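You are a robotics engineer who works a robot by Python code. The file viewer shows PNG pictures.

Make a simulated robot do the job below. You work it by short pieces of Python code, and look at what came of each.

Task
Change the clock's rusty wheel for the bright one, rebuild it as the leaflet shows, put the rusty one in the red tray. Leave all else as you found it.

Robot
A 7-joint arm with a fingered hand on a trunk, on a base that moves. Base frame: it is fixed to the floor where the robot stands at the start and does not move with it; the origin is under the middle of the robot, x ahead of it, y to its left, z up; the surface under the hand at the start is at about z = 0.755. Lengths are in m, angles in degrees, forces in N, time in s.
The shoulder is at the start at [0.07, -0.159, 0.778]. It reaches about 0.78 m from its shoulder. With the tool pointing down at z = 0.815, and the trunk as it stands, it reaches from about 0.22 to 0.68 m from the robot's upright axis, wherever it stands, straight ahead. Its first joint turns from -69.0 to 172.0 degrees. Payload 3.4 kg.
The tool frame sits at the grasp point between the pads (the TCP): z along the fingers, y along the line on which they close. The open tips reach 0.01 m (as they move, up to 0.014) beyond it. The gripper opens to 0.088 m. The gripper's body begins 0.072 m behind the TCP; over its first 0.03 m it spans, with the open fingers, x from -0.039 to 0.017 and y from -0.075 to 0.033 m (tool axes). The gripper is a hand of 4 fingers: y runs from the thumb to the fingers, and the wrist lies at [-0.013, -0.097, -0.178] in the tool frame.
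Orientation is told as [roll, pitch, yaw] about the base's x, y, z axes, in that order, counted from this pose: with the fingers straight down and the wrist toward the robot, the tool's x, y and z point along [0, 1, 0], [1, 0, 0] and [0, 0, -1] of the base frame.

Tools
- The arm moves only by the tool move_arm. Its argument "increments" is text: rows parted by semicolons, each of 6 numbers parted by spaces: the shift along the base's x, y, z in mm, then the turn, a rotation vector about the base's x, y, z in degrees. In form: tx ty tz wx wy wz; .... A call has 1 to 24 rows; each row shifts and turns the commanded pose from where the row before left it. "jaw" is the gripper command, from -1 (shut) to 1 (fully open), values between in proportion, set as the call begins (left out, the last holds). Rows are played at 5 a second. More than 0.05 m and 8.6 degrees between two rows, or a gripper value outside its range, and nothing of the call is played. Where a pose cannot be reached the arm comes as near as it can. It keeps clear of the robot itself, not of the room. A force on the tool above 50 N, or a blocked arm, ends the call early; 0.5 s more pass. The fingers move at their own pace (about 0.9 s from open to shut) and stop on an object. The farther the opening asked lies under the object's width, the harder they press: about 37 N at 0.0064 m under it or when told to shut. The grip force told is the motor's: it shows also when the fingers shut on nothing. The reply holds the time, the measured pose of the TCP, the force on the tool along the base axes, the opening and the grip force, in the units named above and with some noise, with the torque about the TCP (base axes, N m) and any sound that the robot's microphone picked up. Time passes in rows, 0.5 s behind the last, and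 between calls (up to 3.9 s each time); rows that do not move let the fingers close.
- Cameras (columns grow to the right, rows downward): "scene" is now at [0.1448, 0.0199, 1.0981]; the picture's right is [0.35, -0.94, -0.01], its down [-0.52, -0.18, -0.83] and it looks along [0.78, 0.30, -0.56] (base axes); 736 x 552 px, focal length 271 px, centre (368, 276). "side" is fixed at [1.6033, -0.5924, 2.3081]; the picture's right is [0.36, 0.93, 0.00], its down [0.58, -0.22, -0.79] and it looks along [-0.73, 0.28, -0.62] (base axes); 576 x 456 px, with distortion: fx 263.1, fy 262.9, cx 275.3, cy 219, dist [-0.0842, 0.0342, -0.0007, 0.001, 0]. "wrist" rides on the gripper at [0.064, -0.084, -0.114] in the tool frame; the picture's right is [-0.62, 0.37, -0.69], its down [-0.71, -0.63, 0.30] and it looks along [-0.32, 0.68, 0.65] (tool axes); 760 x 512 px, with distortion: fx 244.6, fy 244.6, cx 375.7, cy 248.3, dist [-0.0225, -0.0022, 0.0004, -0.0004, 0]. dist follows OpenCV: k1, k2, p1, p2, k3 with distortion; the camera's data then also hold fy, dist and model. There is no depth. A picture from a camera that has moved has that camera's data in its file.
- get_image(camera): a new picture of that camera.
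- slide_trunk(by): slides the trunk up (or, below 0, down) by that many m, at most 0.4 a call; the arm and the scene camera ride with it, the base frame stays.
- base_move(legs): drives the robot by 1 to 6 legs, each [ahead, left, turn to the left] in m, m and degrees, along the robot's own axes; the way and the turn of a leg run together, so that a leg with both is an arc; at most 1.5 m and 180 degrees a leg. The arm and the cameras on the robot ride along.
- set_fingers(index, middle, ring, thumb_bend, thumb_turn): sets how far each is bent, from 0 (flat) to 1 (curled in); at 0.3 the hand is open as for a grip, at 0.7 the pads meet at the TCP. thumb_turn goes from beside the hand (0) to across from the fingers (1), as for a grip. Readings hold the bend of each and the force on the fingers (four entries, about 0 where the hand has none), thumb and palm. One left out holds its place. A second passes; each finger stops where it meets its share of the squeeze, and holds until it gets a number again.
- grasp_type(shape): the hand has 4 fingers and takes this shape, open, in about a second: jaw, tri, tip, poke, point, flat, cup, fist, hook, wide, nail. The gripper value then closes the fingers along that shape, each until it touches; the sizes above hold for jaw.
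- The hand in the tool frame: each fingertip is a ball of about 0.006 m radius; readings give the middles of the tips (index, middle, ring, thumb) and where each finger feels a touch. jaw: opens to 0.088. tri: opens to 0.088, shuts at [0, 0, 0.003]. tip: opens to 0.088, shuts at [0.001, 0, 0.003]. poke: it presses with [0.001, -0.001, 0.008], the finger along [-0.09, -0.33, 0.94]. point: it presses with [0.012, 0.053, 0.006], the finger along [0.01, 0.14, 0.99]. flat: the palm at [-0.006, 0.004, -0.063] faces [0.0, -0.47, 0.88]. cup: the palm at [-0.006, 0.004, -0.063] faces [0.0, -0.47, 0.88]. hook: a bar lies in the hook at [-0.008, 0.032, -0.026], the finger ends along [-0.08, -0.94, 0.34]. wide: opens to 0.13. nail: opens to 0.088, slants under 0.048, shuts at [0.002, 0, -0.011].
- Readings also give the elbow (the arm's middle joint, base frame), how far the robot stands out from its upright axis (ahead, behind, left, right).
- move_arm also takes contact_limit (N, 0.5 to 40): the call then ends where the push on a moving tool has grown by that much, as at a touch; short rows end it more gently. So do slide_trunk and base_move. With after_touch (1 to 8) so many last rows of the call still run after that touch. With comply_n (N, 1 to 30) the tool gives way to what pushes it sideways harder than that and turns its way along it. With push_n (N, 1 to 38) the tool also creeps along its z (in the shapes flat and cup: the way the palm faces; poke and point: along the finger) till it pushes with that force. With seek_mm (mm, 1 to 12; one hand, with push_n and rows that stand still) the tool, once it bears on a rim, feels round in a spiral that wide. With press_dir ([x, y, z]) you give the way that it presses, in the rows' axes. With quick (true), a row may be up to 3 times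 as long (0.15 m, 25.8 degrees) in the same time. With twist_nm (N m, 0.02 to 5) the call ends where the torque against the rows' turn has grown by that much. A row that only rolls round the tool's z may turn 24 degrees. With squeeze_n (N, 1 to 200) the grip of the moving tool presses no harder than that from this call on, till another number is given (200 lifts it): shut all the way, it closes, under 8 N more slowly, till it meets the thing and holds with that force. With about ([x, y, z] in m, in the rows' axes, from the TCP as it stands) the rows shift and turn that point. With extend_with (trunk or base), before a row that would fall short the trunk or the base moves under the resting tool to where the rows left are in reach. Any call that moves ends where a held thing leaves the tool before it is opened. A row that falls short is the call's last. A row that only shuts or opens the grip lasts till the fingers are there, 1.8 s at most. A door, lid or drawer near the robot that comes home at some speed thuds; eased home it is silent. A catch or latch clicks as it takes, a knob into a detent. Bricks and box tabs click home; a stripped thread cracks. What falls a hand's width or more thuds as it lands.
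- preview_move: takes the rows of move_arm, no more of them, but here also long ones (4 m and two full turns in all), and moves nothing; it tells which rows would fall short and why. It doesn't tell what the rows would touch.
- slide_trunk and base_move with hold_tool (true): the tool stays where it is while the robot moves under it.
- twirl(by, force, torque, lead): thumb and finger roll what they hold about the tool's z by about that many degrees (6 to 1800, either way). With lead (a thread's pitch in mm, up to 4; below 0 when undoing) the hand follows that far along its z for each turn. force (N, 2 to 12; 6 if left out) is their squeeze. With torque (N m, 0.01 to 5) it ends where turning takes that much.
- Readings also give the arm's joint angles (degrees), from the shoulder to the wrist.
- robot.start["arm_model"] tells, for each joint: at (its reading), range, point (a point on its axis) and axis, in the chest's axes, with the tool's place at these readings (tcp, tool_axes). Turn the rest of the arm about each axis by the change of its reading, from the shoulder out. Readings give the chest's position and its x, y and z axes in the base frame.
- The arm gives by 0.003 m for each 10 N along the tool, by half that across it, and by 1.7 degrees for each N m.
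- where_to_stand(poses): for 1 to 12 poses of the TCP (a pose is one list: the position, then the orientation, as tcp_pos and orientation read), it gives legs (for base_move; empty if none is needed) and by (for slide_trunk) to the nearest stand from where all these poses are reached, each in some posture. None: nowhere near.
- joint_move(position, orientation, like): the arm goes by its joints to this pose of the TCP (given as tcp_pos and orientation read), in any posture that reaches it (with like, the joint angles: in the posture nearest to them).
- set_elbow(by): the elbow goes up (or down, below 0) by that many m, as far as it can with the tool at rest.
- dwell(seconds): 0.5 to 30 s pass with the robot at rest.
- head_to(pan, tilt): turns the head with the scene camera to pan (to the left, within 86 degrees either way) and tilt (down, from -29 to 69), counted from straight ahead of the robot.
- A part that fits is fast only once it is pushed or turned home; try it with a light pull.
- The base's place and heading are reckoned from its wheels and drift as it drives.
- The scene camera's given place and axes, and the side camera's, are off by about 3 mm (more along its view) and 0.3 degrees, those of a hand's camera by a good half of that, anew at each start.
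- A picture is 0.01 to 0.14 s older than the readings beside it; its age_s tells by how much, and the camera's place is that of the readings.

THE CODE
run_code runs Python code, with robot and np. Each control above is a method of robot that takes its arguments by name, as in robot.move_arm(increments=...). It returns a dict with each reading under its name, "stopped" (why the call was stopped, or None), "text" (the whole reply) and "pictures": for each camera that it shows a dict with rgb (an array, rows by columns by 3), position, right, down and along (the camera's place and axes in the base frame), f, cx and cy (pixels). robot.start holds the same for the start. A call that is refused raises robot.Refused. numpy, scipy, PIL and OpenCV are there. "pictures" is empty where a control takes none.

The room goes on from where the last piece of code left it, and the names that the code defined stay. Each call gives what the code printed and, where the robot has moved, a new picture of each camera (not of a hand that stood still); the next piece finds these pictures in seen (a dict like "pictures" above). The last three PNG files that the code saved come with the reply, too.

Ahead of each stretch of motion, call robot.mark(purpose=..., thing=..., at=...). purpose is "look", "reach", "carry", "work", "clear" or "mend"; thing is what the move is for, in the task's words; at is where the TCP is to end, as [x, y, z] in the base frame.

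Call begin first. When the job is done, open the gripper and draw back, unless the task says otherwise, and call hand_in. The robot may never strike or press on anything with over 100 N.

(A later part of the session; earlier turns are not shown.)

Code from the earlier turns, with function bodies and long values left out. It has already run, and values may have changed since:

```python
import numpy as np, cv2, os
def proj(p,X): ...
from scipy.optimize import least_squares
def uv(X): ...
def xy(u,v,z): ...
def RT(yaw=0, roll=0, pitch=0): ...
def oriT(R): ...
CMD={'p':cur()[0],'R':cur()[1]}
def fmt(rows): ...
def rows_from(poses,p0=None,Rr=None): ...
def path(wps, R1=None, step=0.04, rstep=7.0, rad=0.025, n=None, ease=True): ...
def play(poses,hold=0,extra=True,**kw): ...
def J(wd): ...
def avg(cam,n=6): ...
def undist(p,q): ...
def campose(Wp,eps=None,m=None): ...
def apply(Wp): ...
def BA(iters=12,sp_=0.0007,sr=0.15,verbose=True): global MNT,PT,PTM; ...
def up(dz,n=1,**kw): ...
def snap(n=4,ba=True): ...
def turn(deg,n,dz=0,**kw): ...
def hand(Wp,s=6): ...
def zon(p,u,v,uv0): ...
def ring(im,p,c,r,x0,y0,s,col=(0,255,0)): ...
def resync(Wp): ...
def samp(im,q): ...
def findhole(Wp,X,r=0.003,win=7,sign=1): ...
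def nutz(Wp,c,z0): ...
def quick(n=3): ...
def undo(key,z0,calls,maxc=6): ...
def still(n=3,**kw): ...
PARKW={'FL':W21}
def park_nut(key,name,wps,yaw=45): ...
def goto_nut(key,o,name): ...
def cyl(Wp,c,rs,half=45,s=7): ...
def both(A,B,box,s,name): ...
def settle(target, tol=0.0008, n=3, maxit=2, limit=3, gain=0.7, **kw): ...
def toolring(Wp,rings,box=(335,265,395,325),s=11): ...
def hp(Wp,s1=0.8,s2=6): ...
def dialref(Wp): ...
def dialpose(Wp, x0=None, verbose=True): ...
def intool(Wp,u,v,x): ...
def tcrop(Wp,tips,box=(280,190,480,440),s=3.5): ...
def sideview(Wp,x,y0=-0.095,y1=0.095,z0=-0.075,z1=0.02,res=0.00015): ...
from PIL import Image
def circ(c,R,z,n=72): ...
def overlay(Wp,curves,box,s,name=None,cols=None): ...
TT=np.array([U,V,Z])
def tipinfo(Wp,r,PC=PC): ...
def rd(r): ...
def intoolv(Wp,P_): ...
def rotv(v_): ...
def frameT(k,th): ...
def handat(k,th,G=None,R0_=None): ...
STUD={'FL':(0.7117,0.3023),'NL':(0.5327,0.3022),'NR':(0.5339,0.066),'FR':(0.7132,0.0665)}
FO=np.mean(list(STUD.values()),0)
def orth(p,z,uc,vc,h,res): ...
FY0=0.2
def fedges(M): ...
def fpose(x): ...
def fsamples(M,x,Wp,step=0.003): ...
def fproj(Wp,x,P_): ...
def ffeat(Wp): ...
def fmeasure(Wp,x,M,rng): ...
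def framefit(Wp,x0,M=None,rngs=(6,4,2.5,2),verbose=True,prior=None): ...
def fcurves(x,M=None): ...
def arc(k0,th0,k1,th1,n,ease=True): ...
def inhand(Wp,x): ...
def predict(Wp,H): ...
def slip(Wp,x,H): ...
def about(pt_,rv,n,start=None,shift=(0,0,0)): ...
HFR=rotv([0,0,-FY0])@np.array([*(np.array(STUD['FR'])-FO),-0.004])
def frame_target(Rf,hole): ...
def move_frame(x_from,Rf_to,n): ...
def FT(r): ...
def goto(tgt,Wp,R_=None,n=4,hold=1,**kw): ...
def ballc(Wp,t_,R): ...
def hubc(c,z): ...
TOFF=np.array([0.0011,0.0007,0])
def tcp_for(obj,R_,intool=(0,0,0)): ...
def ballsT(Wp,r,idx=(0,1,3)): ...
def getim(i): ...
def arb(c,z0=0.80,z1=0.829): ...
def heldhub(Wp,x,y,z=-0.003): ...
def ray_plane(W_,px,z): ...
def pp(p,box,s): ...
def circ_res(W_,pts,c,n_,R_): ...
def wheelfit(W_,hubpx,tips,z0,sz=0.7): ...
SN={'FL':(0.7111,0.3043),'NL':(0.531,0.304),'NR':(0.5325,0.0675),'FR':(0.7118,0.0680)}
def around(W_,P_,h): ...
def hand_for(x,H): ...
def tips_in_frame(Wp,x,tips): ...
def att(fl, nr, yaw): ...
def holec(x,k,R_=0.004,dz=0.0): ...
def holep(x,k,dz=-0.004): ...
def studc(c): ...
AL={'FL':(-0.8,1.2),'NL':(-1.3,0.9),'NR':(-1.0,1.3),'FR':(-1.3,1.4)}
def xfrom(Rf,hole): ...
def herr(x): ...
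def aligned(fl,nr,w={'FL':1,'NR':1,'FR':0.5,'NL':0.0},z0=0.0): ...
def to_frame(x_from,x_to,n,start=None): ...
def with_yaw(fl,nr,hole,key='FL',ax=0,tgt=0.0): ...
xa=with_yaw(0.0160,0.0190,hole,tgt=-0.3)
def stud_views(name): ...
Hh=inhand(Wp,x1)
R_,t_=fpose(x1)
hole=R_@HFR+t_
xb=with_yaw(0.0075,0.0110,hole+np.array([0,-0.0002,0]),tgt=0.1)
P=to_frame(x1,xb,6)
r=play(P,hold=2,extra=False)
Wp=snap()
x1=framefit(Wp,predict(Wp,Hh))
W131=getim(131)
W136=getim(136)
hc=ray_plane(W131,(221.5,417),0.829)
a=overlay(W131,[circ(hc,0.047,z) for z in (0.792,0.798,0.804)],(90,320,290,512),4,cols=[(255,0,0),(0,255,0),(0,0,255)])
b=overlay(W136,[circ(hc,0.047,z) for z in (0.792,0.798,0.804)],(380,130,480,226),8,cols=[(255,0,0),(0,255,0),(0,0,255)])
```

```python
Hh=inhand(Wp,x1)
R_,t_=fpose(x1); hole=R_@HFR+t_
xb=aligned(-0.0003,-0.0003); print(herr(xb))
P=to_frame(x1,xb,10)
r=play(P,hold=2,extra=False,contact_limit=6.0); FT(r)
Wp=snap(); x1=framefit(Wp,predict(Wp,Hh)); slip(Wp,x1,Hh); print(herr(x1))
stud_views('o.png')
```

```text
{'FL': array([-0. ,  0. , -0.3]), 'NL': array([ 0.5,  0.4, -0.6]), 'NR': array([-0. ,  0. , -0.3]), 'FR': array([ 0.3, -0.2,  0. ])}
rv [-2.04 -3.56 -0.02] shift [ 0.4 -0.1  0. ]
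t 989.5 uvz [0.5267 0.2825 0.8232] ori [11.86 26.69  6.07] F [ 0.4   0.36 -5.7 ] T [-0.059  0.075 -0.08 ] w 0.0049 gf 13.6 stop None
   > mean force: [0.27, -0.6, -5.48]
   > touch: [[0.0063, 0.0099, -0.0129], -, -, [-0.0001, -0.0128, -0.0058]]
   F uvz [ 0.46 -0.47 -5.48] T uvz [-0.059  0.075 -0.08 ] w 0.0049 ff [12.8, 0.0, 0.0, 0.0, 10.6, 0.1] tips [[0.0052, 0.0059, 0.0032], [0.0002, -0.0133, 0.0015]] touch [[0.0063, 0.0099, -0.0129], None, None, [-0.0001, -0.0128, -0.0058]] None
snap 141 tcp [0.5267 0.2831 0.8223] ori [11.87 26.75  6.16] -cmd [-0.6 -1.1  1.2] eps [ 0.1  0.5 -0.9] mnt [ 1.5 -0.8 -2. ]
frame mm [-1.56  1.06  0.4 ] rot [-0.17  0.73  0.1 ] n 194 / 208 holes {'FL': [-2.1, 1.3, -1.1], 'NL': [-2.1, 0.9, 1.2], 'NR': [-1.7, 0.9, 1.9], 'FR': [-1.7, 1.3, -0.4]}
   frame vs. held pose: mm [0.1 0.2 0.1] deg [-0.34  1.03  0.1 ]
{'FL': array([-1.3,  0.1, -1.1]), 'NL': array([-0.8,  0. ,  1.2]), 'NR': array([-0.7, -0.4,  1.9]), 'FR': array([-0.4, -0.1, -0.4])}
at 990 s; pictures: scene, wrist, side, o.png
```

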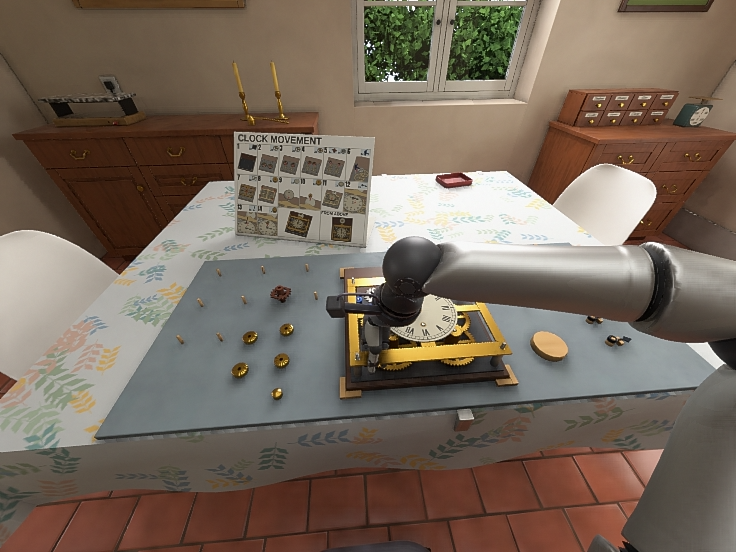

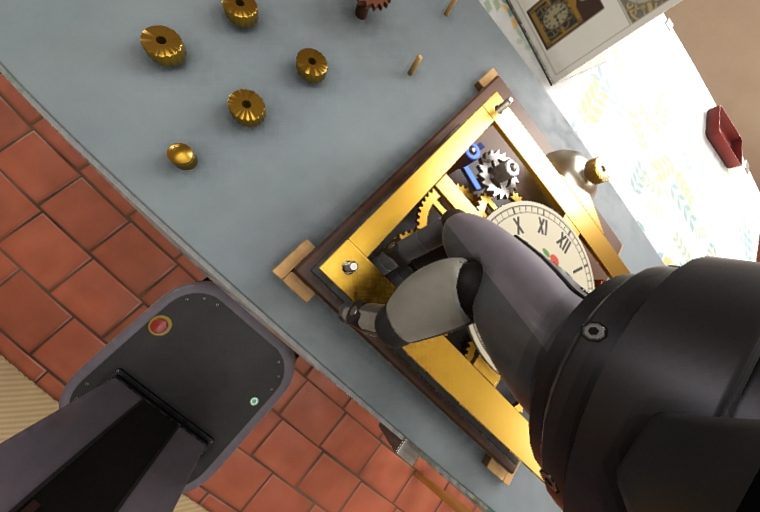

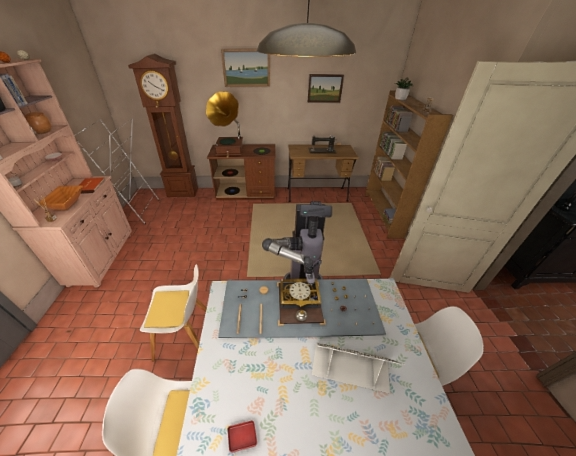

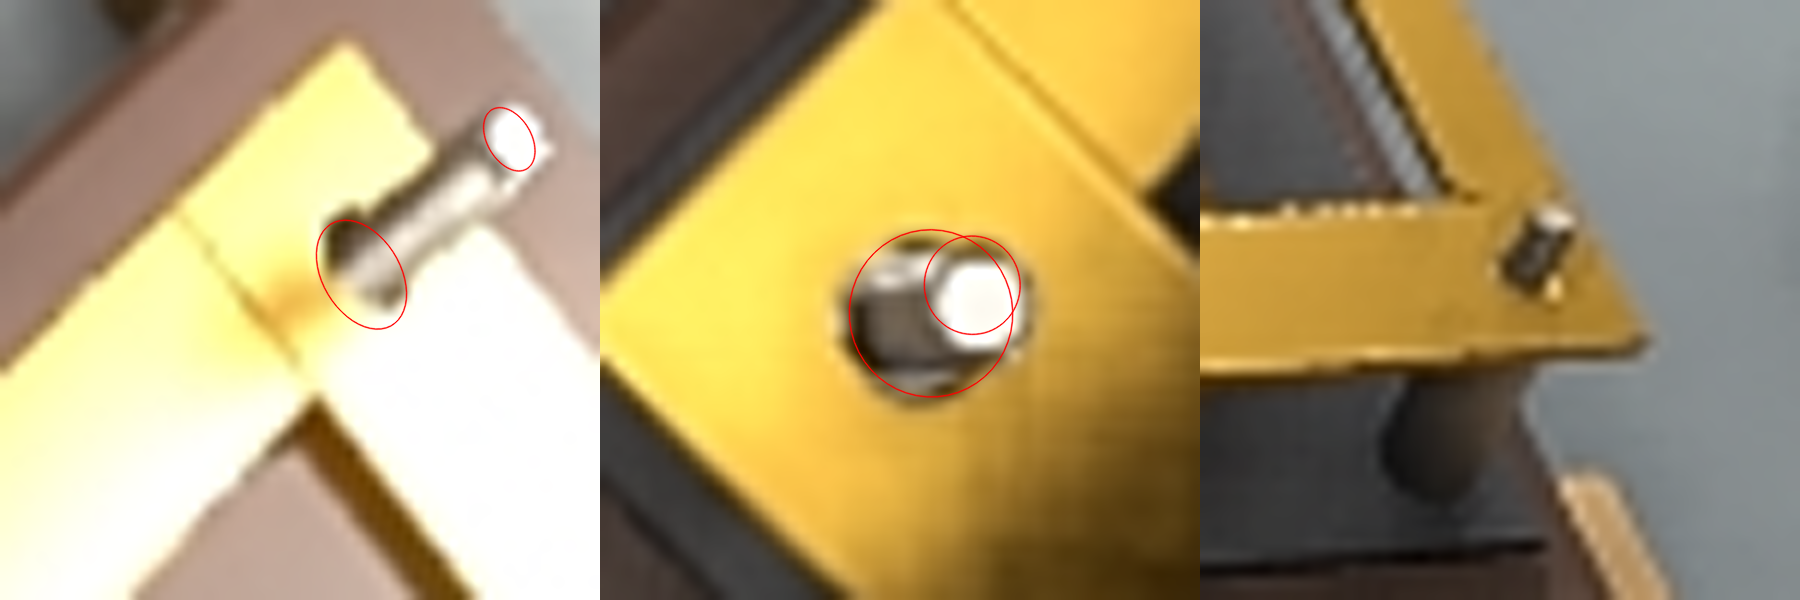

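```python
c=uv(CMD['p'])
P=[(xy(c[0]+0.0002,c[1],c[2]-d),CMD['R']) for d in (0.0012,0.0022,0.003,0.0036)]
r=play(P,hold=2,extra=False); FT(r)
Wp=snap(); x1=framefit(Wp,x1); print(herr(x1))
Fz=r['mean force'][2]
if Fz>-2.5:
    robot.mark(purpose='clear',thing='clock frame',at=(CMD['p']-CMD['R'][:,2]*0.04).tolist())
    r=still(2,jaw=J(0.036),extra=False); FT(r)
    Wp=snap(); x1=framefit(Wp,x1); print(herr(x1)); tips_in_frame(Wp,x1,r['fingertips'])
stud_views('o.png')
```

```text
t 990.9 uvz [0.5277 0.2841 0.8198] ori [11.87 26.58  5.99] F [-1.16 -1.8  -1.6 ] T [-0.037  0.072 -0.09 ] w 0.0058 gf 13.1 stop None
   > mean force: [-1.54, -1.43, -2.03]
   > touch: [[0.0053, 0.0097, -0.0156], -, -, [-0.0009, -0.0132, -0.0079]]
   F uvz [-0.96 -1.87 -2.03] T uvz [-0.037  0.072 -0.09 ] w 0.0058 ff [10.8, 0.0, 0.1, 0.0, 12.5, 0.0] tips [[0.0041, 0.0042, 0.0031], [0.0002, -0.0133, 0.0015]] touch [[0.0053, 0.0097, -0.0156], None, None, [-0.0009, -0.0132, -0.0079]] None
snap 142 tcp [0.5273 0.2838 0.8204] ori [11.86 26.58  6.08] -cmd [-0.3 -0.3  2.9] eps [-0.4 -0.3  0.6] mnt [ 1.5 -0.8 -2. ]
frame mm [-1.5   1.11  0.18] rot [-0.05  0.51  0.02] n 192 / 209 holes {'FL': [-1.8, 1.2, -0.7], 'NL': [-1.8, 1.1, 0.9], 'NR': [-1.8, 1.1, 1.1], 'FR': [-1.8, 1.2, -0.5]}
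{'FL': array([-1. , -0. , -0.7]), 'NL': array([-0.5,  0.2,  0.9]), 'NR': array([-0.8, -0.2,  1.1]), 'FR': array([-0.5, -0.2, -0.5])}
t 993.4 uvz [0.5273 0.2845 0.8194] ori [11.9  26.68  6.04] F [ 0.41  0.04 -0.3 ] T [0.009 0.035 0.01 ] w 0.0368 gf 0.1 stop None
   > mean force: [-0.23, 0.12, -0.78]
   F uvz [-0.26  0.03 -0.78] T uvz [0.009 0.035 0.01 ] w 0.0368 ff [0.1, 0.1, 0.2, 0.0, 0.0, 0.1] tips [[0.0051, 0.0237, 0.0034], [0.0004, -0.0249, 0.0017]] touch None None
snap 143 tcp [0.5268 0.2843 0.8197] ori [11.94 26.66  6.14] -cmd [-0.7  0.2  2.2] eps [-0.5 -0.2  0.3] mnt [ 1.5 -0.8 -2.1]
frame mm [-1.23  1.37  0.47] rot [-0.43  1.   -0.13] n 191 / 212 holes {'FL': [-1.3, 1.2, -2.0], 'NL': [-1.3, 1.6, 1.2], 'NR': [-1.8, 1.6, 2.9], 'FR': [-1.8, 1.2, -0.2]}
{'FL': array([-0.5, -0. , -2. ]), 'NL': array([-0. ,  0.7,  1.2]), 'NR': array([-0.8,  0.3,  2.9]), 'FR': array([-0.5, -0.2, -0.2])}
   tip in frame mm [-73.8 107.9 -28.7]
   tip in frame mm [-72.7  94.3 -31.1]
   tip in frame mm [-70.6  79.6 -32.2]
   tip in frame mm [-116.6   98.3   -7.1]
at 993 s; pictures: scene, wrist, side, o.png
```

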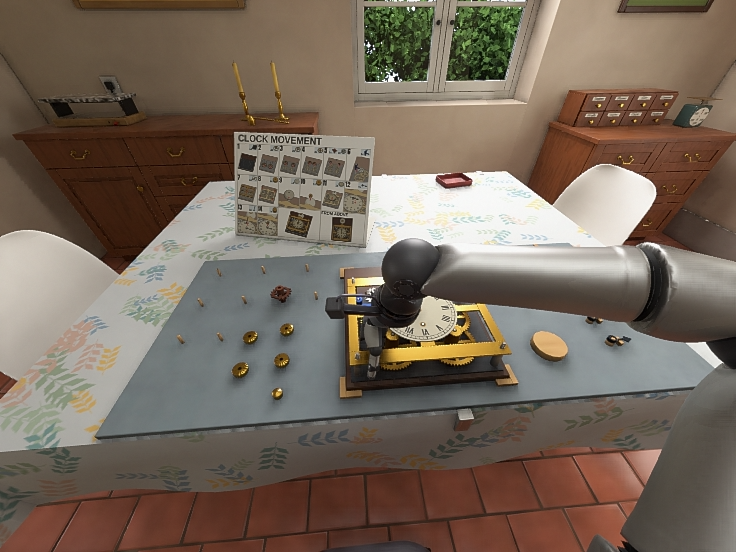

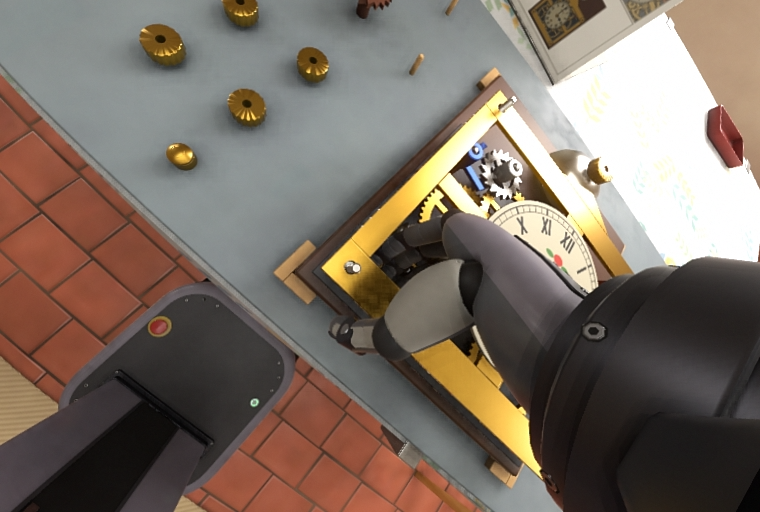

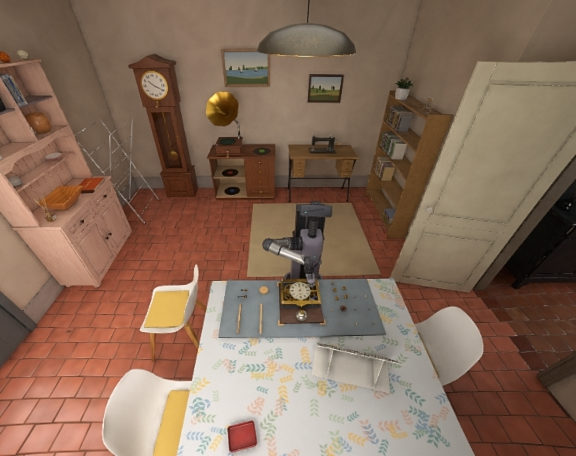

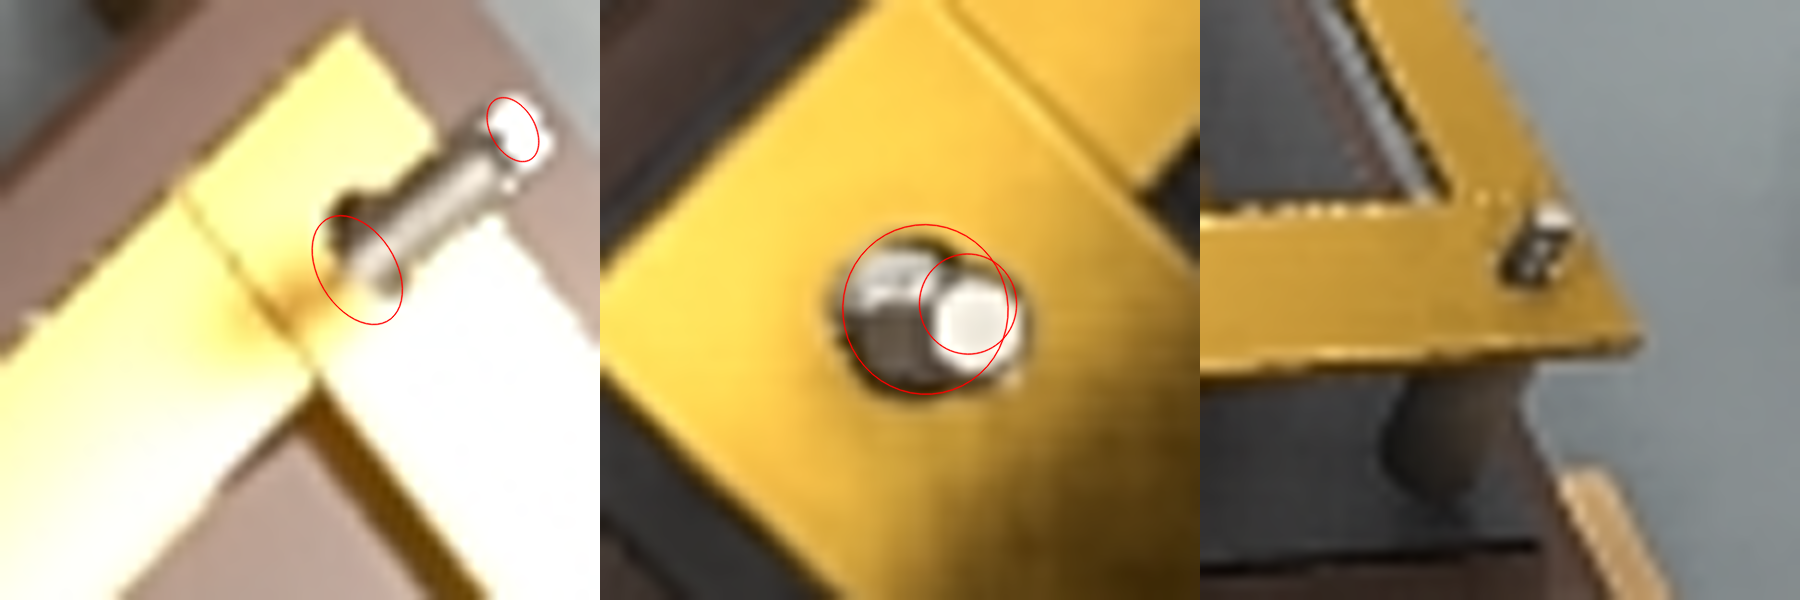

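```python
print('-z',uv(-CMD['R'][:,2]))
R45=RT(45)
for k in SN:
    print(k,end=' ')
    r_=robot.preview_move(increments=fmt(rows_from([(xy(0.55,0.28,0.89),CMD['R']),(xy(0.56,0.30,0.89),R45),(xy(*SN[k],0.885),R45),(xy(*SN[k],0.845),R45)])))
    print(r_['text'].split('\n')[0][:300])
for p_ in [(0.645,0.4406),(0.576,0.440),(0.560,0.511),(0.630,0.510),(0.515,0.438)]:
    r_=robot.preview_move(increments=fmt(rows_from([(xy(0.55,0.28,0.89),CMD['R']),(xy(0.56,0.30,0.89),R45),(xy(*p_,0.85),R45),(xy(*p_,0.775),R45)])))
    print(p_,r_['text'].split('\n')[0][:300])
```

```text
-z [ 0.4594 -0.1593  0.8738]
FL every row is in reach
NL every row is in reach
NR every row is in reach
FR every row is in reach
(0.645, 0.4406) every row is in reach
(0.576, 0.44) every row is in reach
(0.56, 0.511) every row is in reach
(0.63, 0.51) every row is in reach
(0.515, 0.438) every row is in reach
at 993 s; pictures: scene, wrist, side
```

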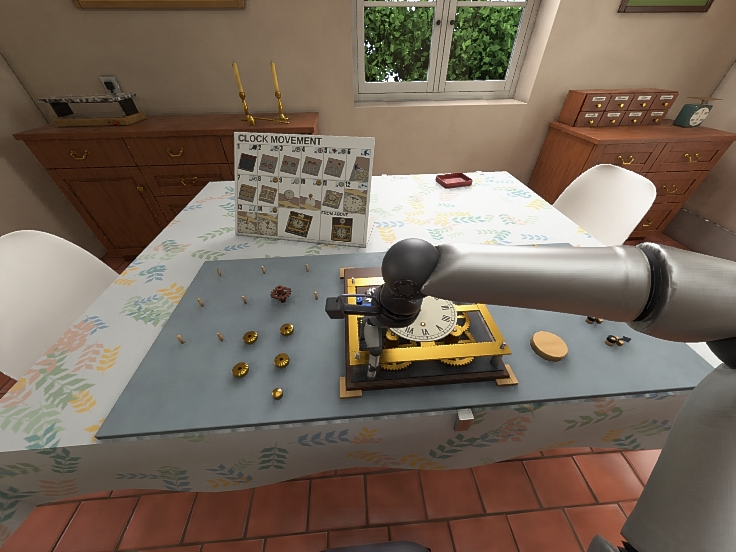

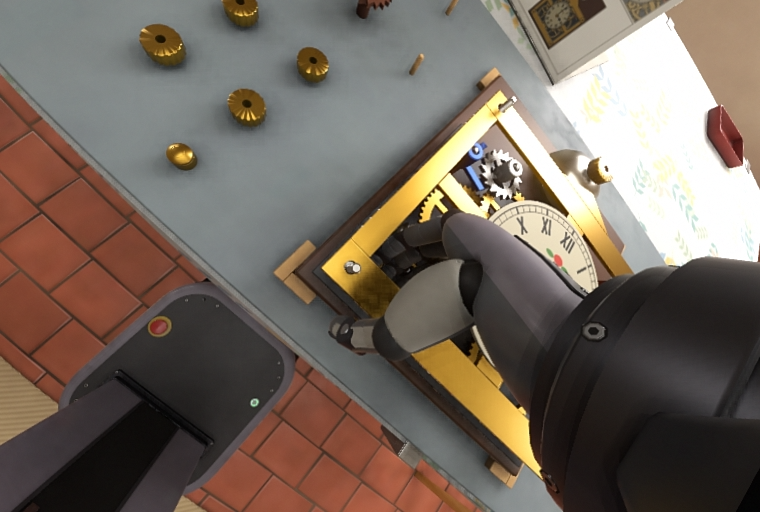

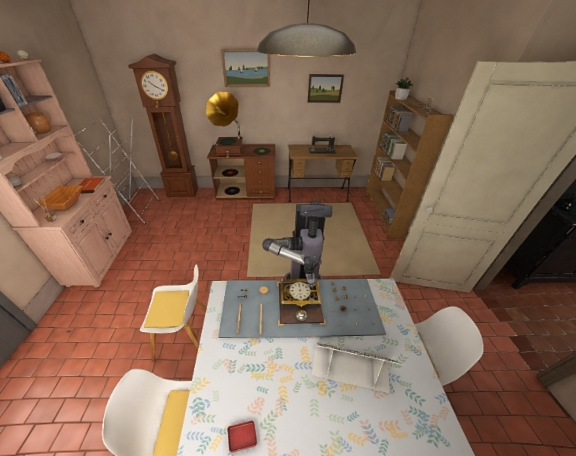

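```python
NP0={'FL':(0.645,0.4406),'NL':(0.576,0.440),'NR':(0.560,0.511),'FR':(0.630,0.510)}
NP={}
def inimg(W_,X,m=12):
    q=np.array(proj(W_,X)).ravel(); d=(X-np.array(W_['position']))@np.array(W_['along'])
    return d>0.03 and m<q[0]<760-m and m<q[1]<512-m
tiles=[]
for k,c in NP0.items():
    obs=[]
    for i in (123,124,126,127,131,132,137,138,139,140,141,143):
        W_=getim(i); X=xy(*c,0.7793)
        if not inimg(W_,X): continue
        q,sc=findhole(W_,X,r=0.0032)
        if sc>0.7: obs.append((W_,q))
    o=least_squares(lambda y: np.concatenate([np.array(proj(W_,xy(*(y/1e3)))).ravel()-q for W_,q in obs]),[c[0]*1e3,c[1]*1e3,779.3],loss='soft_l1',f_scale=0.4)
    NP[k]=o.x/1e3; print(k,np.round(o.x,1),len(obs),np.round(np.abs(o.fun).max(),2))
    for W_,q in (obs[0],obs[-1]): tiles.append(overlay(W_,[circ(NP[k],0.003,NP[k][2]),circ(NP[k],0.0128,NP[k][2]-0.001),circ(NP[k],0.0128,NP[k][2]-0.0123)],around(W_,NP[k],40),5))
Image.fromarray(np.vstack([np.hstack(tiles[0::2]),np.hstack(tiles[1::2])])).save('o.png')
print({k:(uv(W_['tcp']),np.round(oriT(W_['Rt']),1)) for k,W_ in PARKW.items()})
tiles=[overlay(W_,[],(300,240,420,360),4) for W_ in PARKW.values()]
Image.fromarray(np.hstack(tiles[:4])).save('o2.png')
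```

```text
FL [644.  442.6 780.3] 12 2.1
NL [573.7 440.6 780.4] 9 0.45
NR [560.1 509.5 781.3] 6 0.18
FR [630.4 511.5 779.8] 10 0.9
{'FL': (array([0.6452, 0.4408, 0.777 ]), array([-0. ,  0.1, 45. ])), 'NL': (array([0.5767, 0.4392, 0.7769]), array([ 0. ,  0.1, 45. ])), 'NR': (array([0.5601, 0.5105, 0.7765]), array([-0. ,  0.1, 45. ])), 'FR': (array([0.6299, 0.5095, 0.7786]), array([-0. ,  0.1, 45. ])), 'cap': (array([0.5155, 0.4397, 0.777 ]), array([ 0.1, -0.1, 44.9])), 'min': (array([ 0.6234, -0.1861,  0.7815]), array([ -0.2,  -0.2, -30. ])), 'hour': (array([ 0.5682, -0.1853,  0.7869]), array([ 0. , -0.3, 25.2]))}
at 993 s; pictures: o.png, o2.png
```

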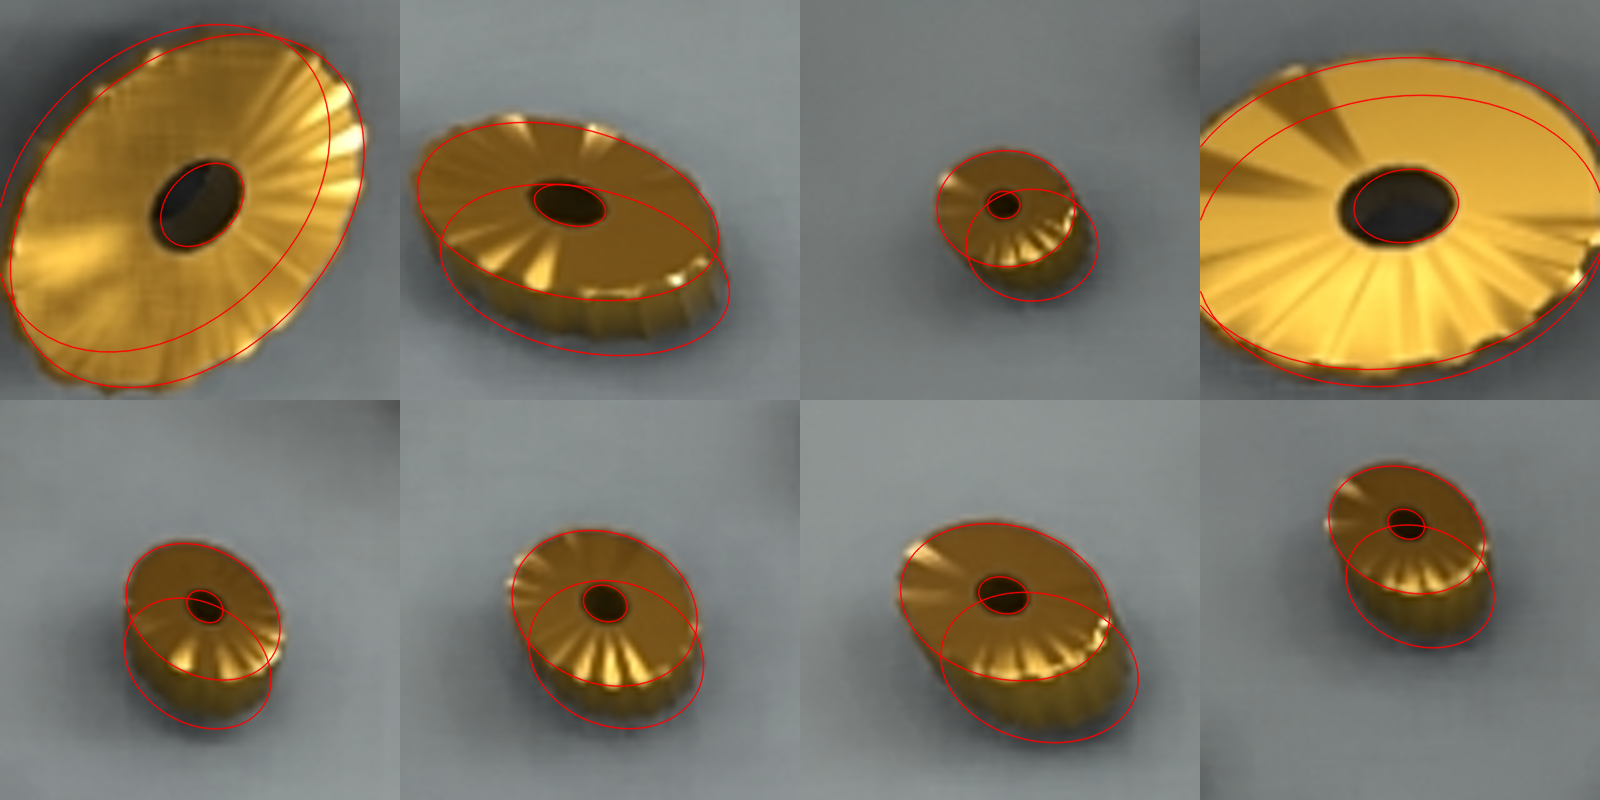

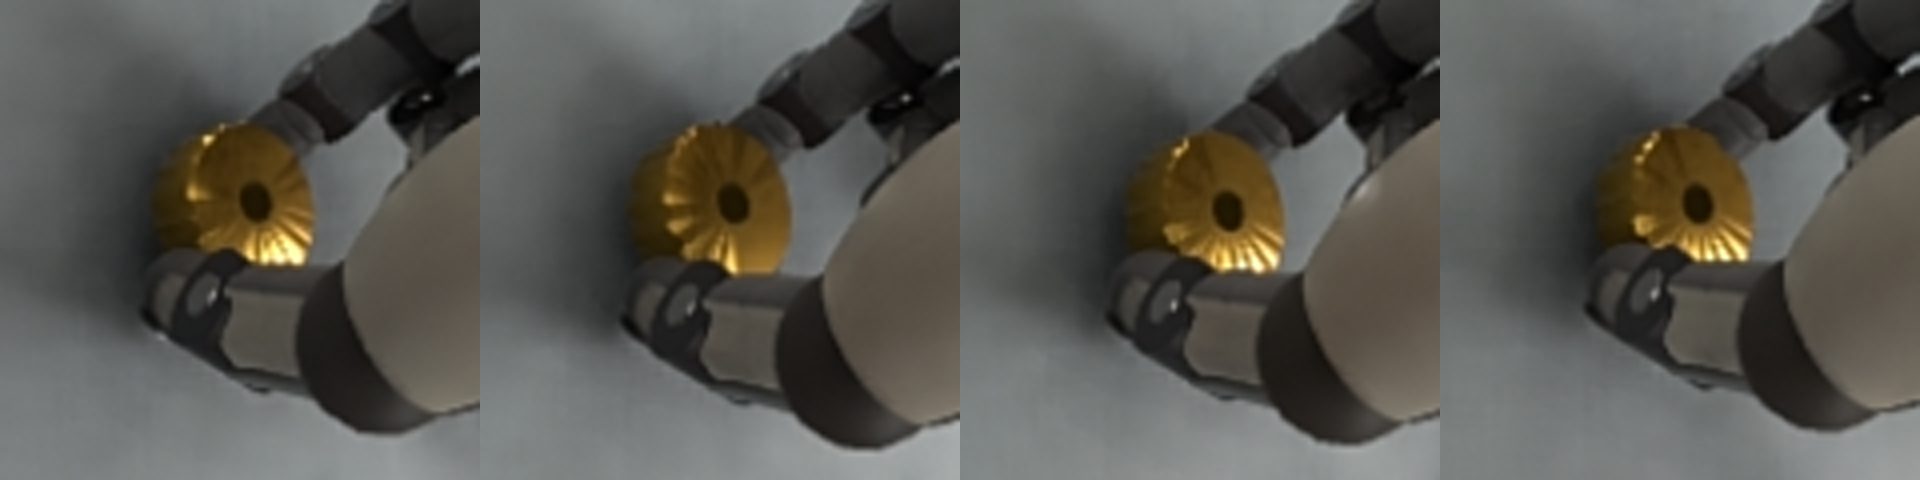

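```python
c=uv(CMD['p']); d=uv(-CMD['R'][:,2])
P=path([tuple(c+d*0.05)],n=6)
r=play(P,contact_limit=3,extra=False)
assert not r['stopped']
tg=tcp_for((NP['NL'][0],NP['NL'][1],0.7785),R45,(0.0008,0,0))
robot.mark(purpose='reach',thing='frame nut',at=xy(*tg).tolist())
c=uv(CMD['p'])
P=path([(c[0]+0.01,c[1]+0.01,0.89),(tg[0],tg[1]-0.02,0.885),(tg[0],tg[1],0.822)],R45,rad=0.04)
r=play(P,extra=False)
r=robot.grasp_type(shape='tip')
r=play(path([(tg[0],tg[1]-0.0005,0.797)],n=4),hold=1,jaw=J(0.038),extra=False)
Wp=snap()
q,sc=findhole(Wp,xy(*NP['NL']),r=0.0032); print(sc,ray_plane(Wp,q,0.7802),np.round((intoolv(Wp,NP['NL'])-TOFF)*1000,1))
overlay(Wp,[circ(NP['NL'],0.003,0.7802),circ(NP['NL'],0.0128,0.779)],(290,240,410,360),7,'o.png')
```

```text
t 996.0 uvz [0.5484 0.2776 0.8624] ori [12.   26.73  6.09] F [-0.05  0.73 -0.4 ] T [ 0.017 -0.047  0.03 ] w 0.0371 gf 0.1 stop None
t 999.3 uvz [0.5739 0.439  0.8236] ori [-0.39  0.06 44.73] F [ 0.64 -0.3   0.2 ] T [0.003 0.022 0.02 ] w 0.0371 gf 0.0 stop None
t 1001.7 uvz [0.5753 0.437  0.8001] ori [-0.24 -0.   44.68] F [-0.56 -0.52 -0.8 ] T [0.009 0.003 0.01 ] w 0.0366 gf 0.2 stop None
snap 144 tcp [0.575  0.4375 0.7989] ori [-0.28  0.12 44.62] -cmd [ 0.4 -0.8  1.9] eps [-0.4  0.4 -1.2] mnt [ 1.5 -0.8 -2.1]
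0.9998832941055298 [0.5737 0.4405] [ 2.1  0.6 18.5]
at 1002 s; pictures: scene, wrist, side, o.png
```

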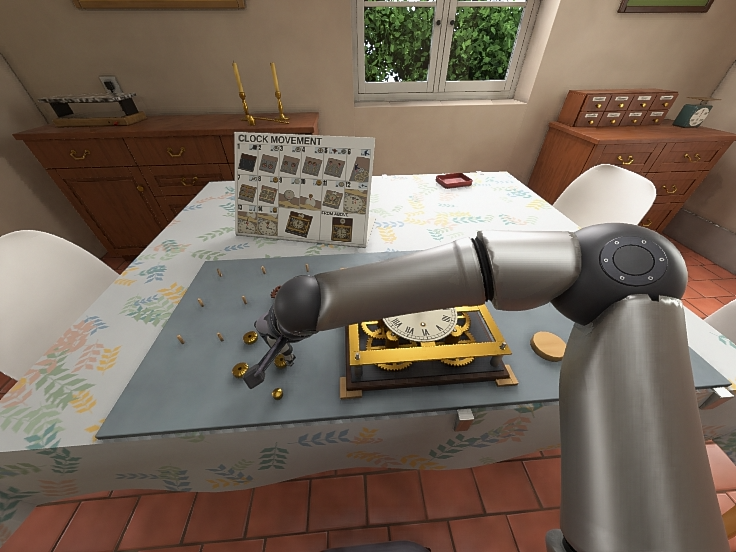

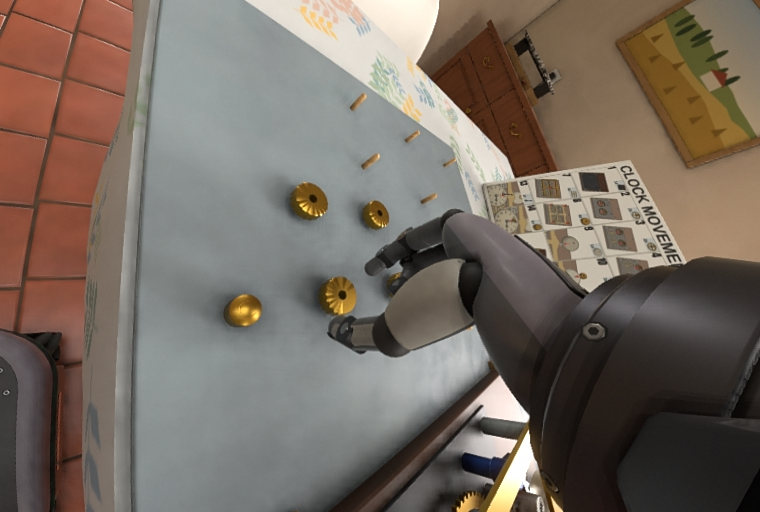

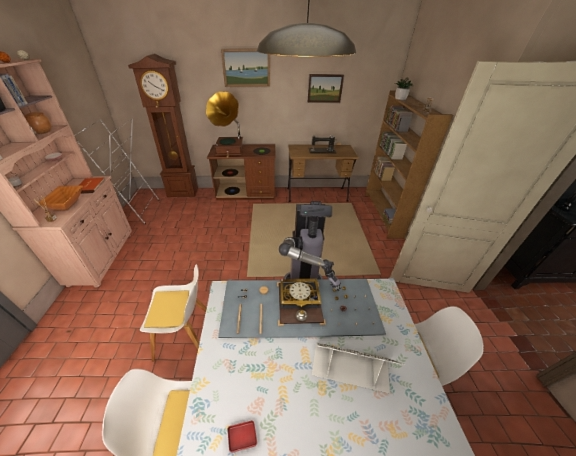

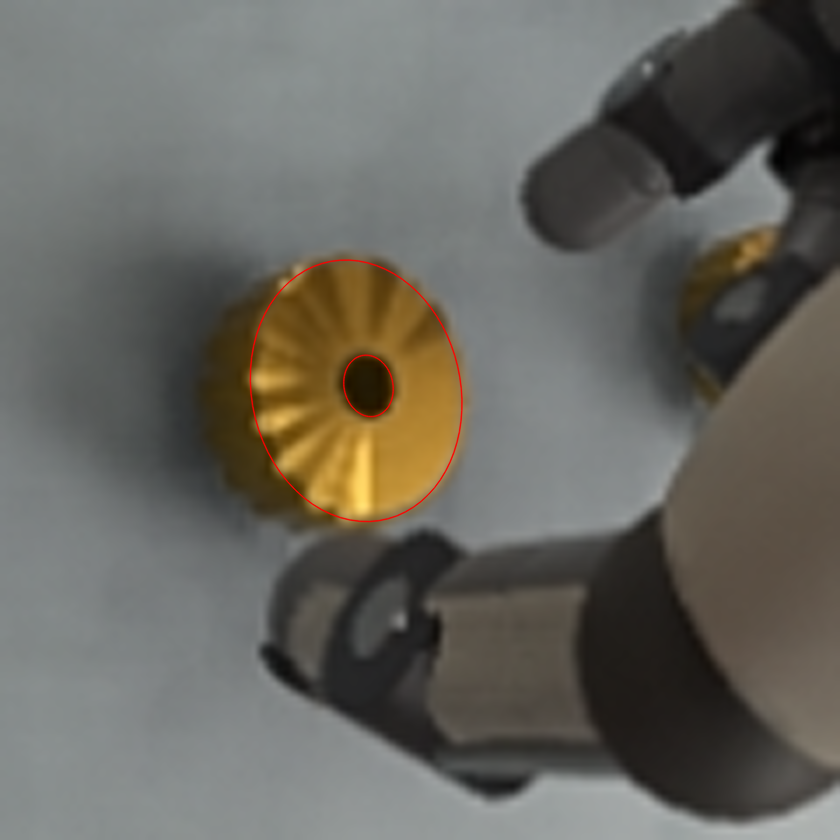

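```python
def nut_in_hand(Wp,guess,r_=0.0032,win=6):
    """hole centre of the held nut: pixel found near the guess (tool coords), put on the guess's tool-z plane"""
    X=Wp['tcp']+Wp['Rt']@guess
    q,sc=findhole(Wp,X,r=r_,win=win)
    f=lambda y: np.array(proj(Wp,Wp['tcp']+Wp['Rt']@np.array([y[0]/1e3,y[1]/1e3,guess[2]]))).ravel()-q
    y=least_squares(f,guess[:2]*1e3).x/1e3
    return np.array([y[0],y[1],guess[2]]),sc,q
def pick_nut(k,Wp,zg=0.7785,sq=10):
    c=NP[k]; q,sc=findhole(Wp,xy(c[0],c[1],0.7802),r=0.0032); m=ray_plane(Wp,q,0.7802)
    assert sc>0.7 and np.linalg.norm(m-c[:2])<0.002,(sc,m)
    c=(m+c[:2])/2
    tg=tcp_for((c[0],c[1],zg),R45,(0.0008,0,0))
    err=uv(Wp['tcp']-CMD['p']); err[2]*=0.5
    r=play(path([tuple(tg-err)],n=4),hold=1,contact_limit=3,extra=False)
    r=still(1,jaw=-1,squeeze_n=sq,extra=False); FT(r)
    Wg=snap(); g=intoolv(Wg,(c[0],c[1],0.7802)); g,sc,q=nut_in_hand(Wg,g)
    print('nut in tool',np.round((g-TOFF)*1000,1),round(sc,2),np.round(q,1))
    assert 0.017<r['grip_width']<0.028
    return Wg,g
def nutcurves(Wp,g):
    a=np.linspace(0,2*np.pi,60)
    return [np.array([Wp['tcp']+Wp['Rt']@(g+np.array([R_*np.cos(t),R_*np.sin(t),dz])) for t in a]) for R_,dz in ((0.003,0),(0.0128,0.001),(0.0128,0.0115))]
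def carry_nut(k,g,via,name='frame nut',zb=0.8495):
    c=SN[k]; top=np.array([c[0],c[1],zb+0.0123]); tg=top-TT@R45@g
    robot.mark(purpose='carry',thing=name,at=xy(tg[0],tg[1],tg[2]-0.010).tolist())
    p=uv(CMD['p'])
    P=path([(p[0],p[1],0.885)]+via+[(tg[0],tg[1],0.885),tuple(tg)],R45,rad=0.035)
    r=play(P,hold=1,extra=False); FT(r)
    Wp=snap(); g2,sc,q=nut_in_hand(Wp,g); w=uv(Wp['tcp']+Wp['Rt']@g2)
    print('nut in tool',np.round((g2-TOFF)*1000,1),round(sc,2),np.round(q,1),'nut top',np.round(w,4),'off stud mm',np.round((w[:2]-c)*1000,1))
    return Wp,g2
SN={'FL':np.array([0.7110,0.3040]),'NL':np.array([0.5308,0.3033]),'NR':np.array([0.5321,0.0673]),'FR':np.array([0.7118,0.0678])}
Wg,g=pick_nut('NL',Wp)
Wp,g2=carry_nut('NL',g,[])
a=overlay(Wg,nutcurves(Wg,g),(305,250,395,340),10); b=overlay(Wp,nutcurves(Wp,g2)+studc(SN['NL'])[:3],(305,250,395,340),10)
Image.fromarray(np.hstack([a,b])).save('o.png')
```

```text
t 1003.0 uvz [0.5739 0.4393 0.7787] ori [-0.23  0.17 44.66] F [-0.73 -0.05 -0.2 ] T [ 0.031  0.032 -0.04 ] w 0.0375 gf 0.0 stop None
t 1004.7 uvz [0.574  0.4393 0.7785] ori [-0.23  0.16 44.66] F [-0.5  -0.08  0.9 ] T [-0.003 -0.022  0.02 ] w 0.0206 gf 9.9 stop None
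   > mean force: [-0.06, -0.06, -0.02]
   > touch: [[0.0005, 0.013, 0.0032], -, -, [0.001, -0.0106, 0.0017]]
   F uvz [-0.04 -0.08 -0.02] T uvz [-0.003 -0.022  0.02 ] w 0.0206 ff [8.8, 0.1, 0.0, 0.1, 8.8, 0.0] tips [[0.0002, 0.0164, 0.0033], [-0.0005, -0.0149, 0.002]] touch [[0.0005, 0.013, 0.0032], None, None, [0.001, -0.0106, 0.0017]] None
snap 145 tcp [0.574  0.4393 0.7788] ori [-0.3   0.15 44.63] -cmd [-0.2 -0.2  1.3] eps [-0.  -0.   0.3] mnt [ 1.5 -0.8 -2.1]
nut in tool [-0.8  1.  -1.4] 1.0 [364.4 291.4]
t 1007.2 uvz [0.5279 0.3017 0.8611] ori [-0.25 -0.12 44.62] F [-0.62 -0.33 -1.  ] T [0.005 0.044 0.01 ] w 0.0205 gf 10.3 stop None
   > touch: [[0.0003, 0.0129, 0.0022], -, -, [0.0004, -0.0117, 0.0025]]
   F uvz [-0.62 -0.33 -1.  ] T uvz [0.005 0.044 0.01 ] w 0.0205 ff [9.0, 0.1, 0.0, 0.0, 8.9, 0.0] tips [[0.0002, 0.0164, 0.0033], [-0.0005, -0.0149, 0.002]] touch [[0.0003, 0.0129, 0.0022], None, None, [0.0004, -0.0117, 0.0025]] None
snap 146 tcp [0.5283 0.3015 0.8622] ori [-0.22 -0.1  44.7 ] -cmd [-1.5 -0.4  1.8] eps [ 0.4 -0.1  1. ] mnt [ 1.5 -0.8 -2. ]
nut in tool [-1.1  1.4 -1.4] 1.0 [365.  291.2] nut top [0.5298 0.303  0.8636] off stud mm [-1.  -0.3]
at 1007 s; pictures: scene, wrist, side, o.png
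```

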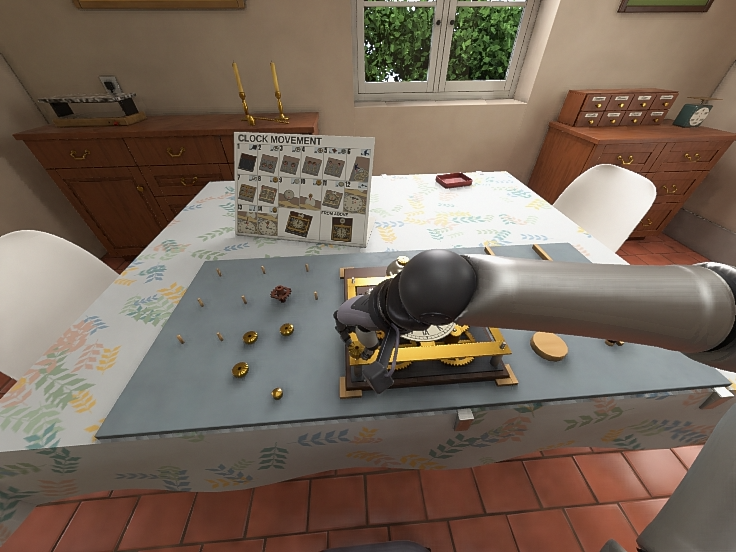

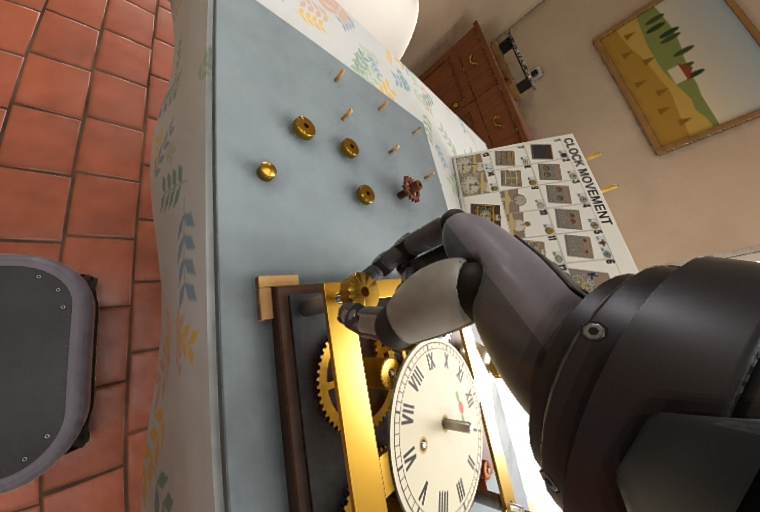

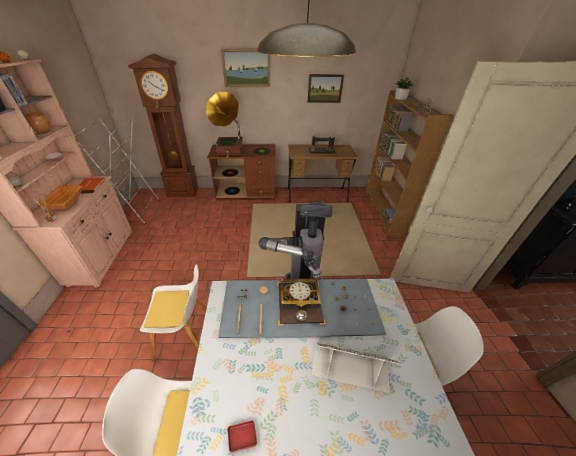

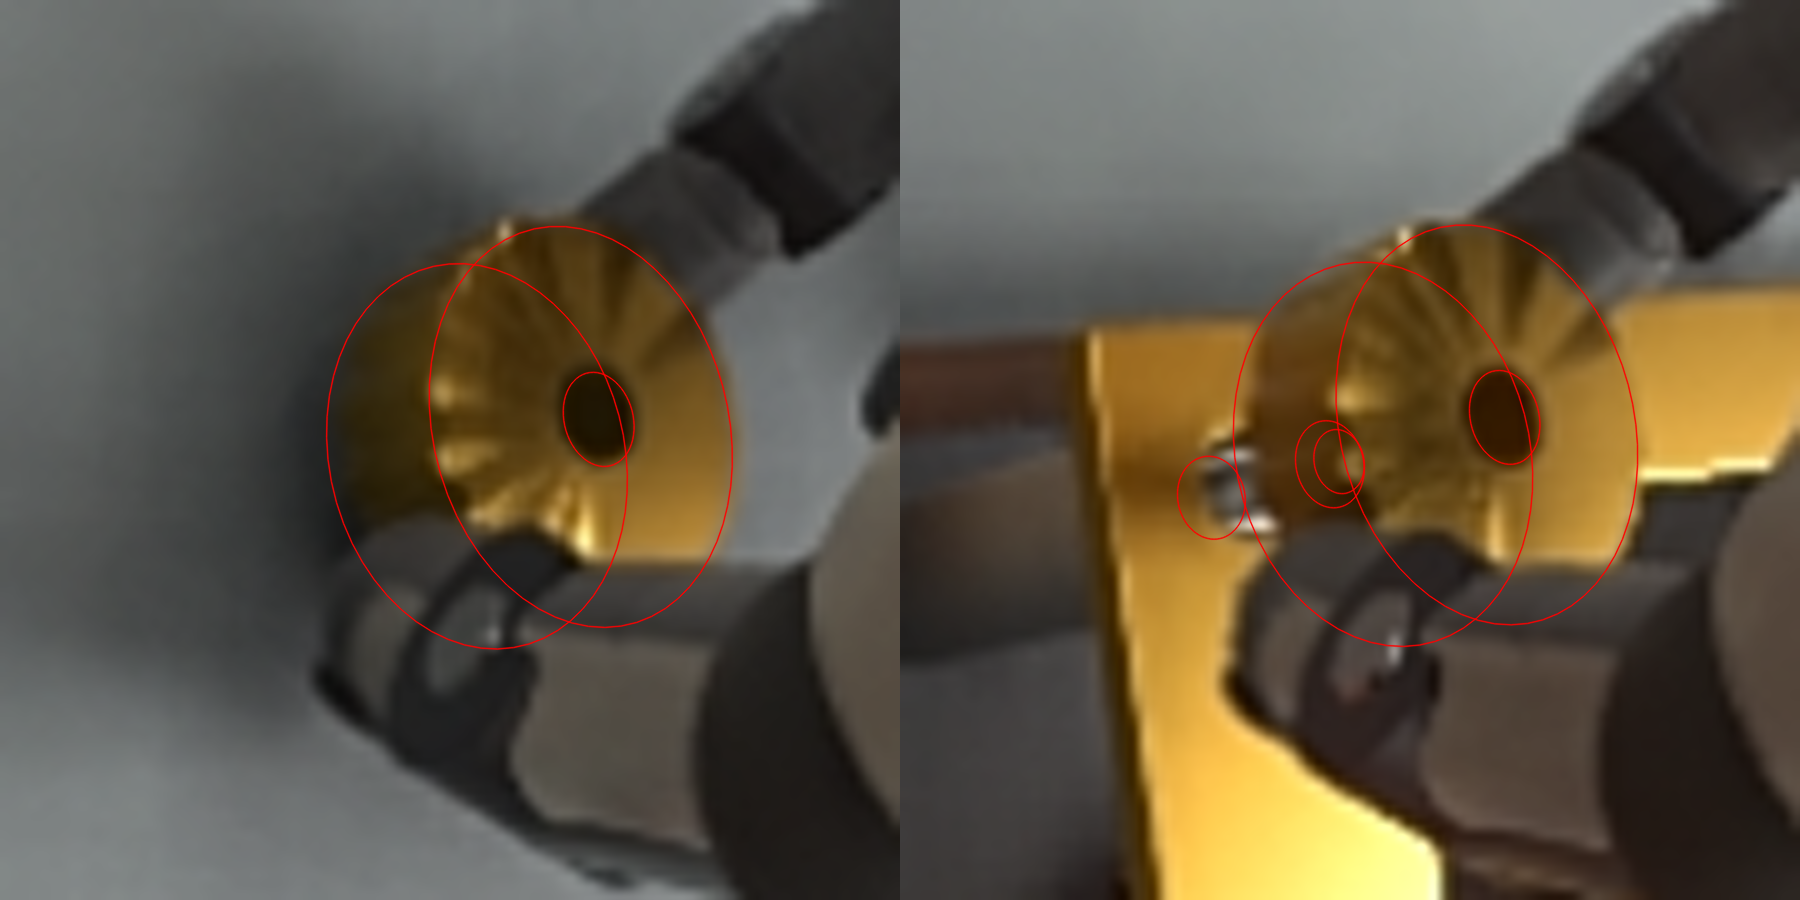

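```python
def set_nut(k,Wp,g2,gain=1.15):
    w=uv(Wp['tcp']+Wp['Rt']@g2); e=SN[k]-w[:2]; c=uv(CMD['p']); q=c[:2]+e*gain
    dz=w[2]-c[2]                      # nut top above the commanded TCP
    zs=[0.8615,0.8598,0.8582,0.8566,0.855,0.8535,0.852,0.8505,0.849]
    zs=[z for z in zs if z<w[2]+0.0003]
    P=[(xy(q[0],q[1],z-dz),CMD['R']) for z in zs]
    r=play(P,hold=1,contact_limit=2.5,extra=False); FT(r)
    W2=snap(); g3,sc,px=nut_in_hand(W2,g2); w=uv(W2['tcp']+W2['Rt']@g3)
    print('nut in tool',np.round((g3-TOFF)*1000,1),round(sc,2),np.round(px,1),'nut top',np.round(w,4),'off stud mm',np.round((w[:2]-SN[k])*1000,1))
    overlay(W2,nutcurves(W2,g3)+studc(SN[k])[:3],(305,250,395,340),10,'o.png')
    return W2,g3,w,r
Wp,g3,w,r=set_nut('NL',Wp,g2)
```

```text
t 1009.7 uvz [0.5299 0.3021 0.851 ] ori [-0.26 -0.18 44.57] F [-1.52  0.09  1.4 ] T [ 0.023 -0.034  0.   ] w 0.0205 gf 10.3 stop stopped in row 10: the force on the tool changed by as much as was asked; the commanded pose now lies on the row's line, as far along as the tool got
   > touch: [[-0.0002, 0.0132, 0.0038], -, -, [-0.0006, -0.0106, 0.0029]]
   > stopped in row 10: the force on the tool changed by as much as was asked; the commanded pose now lies on the row's line, as far along as the tool got
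   F uvz [-1.52  0.09  1.4 ] T uvz [ 0.023 -0.034  0.   ] w 0.0205 ff [8.9, 0.1, 0.0, 0.1, 9.4, 0.1] tips [[0.0002, 0.0164, 0.0033], [-0.0005, -0.0149, 0.002]] touch [[-0.0002, 0.0132, 0.0038], None, None, [-0.0006, -0.0106, 0.0029]] stopped in row 10: the force on the tool changed by as much as was asked; the commanded pose now lies on the row's line, as far along as the tool got
snap 147 tcp [0.5303 0.3017 0.8504] ori [-0.25 -0.12 44.64] -cmd [ 0.3 -0.4 -0.7] eps [ 0.3 -0.4 -0.7] mnt [ 1.5 -0.8 -2.1]
nut in tool [-0.9  1.1 -1.4] 0.99 [364.6 291.4] nut top [0.5314 0.3031 0.8517] off stud mm [ 0.6 -0.2]
at 1010 s; pictures: scene, wrist, side, o.png
```

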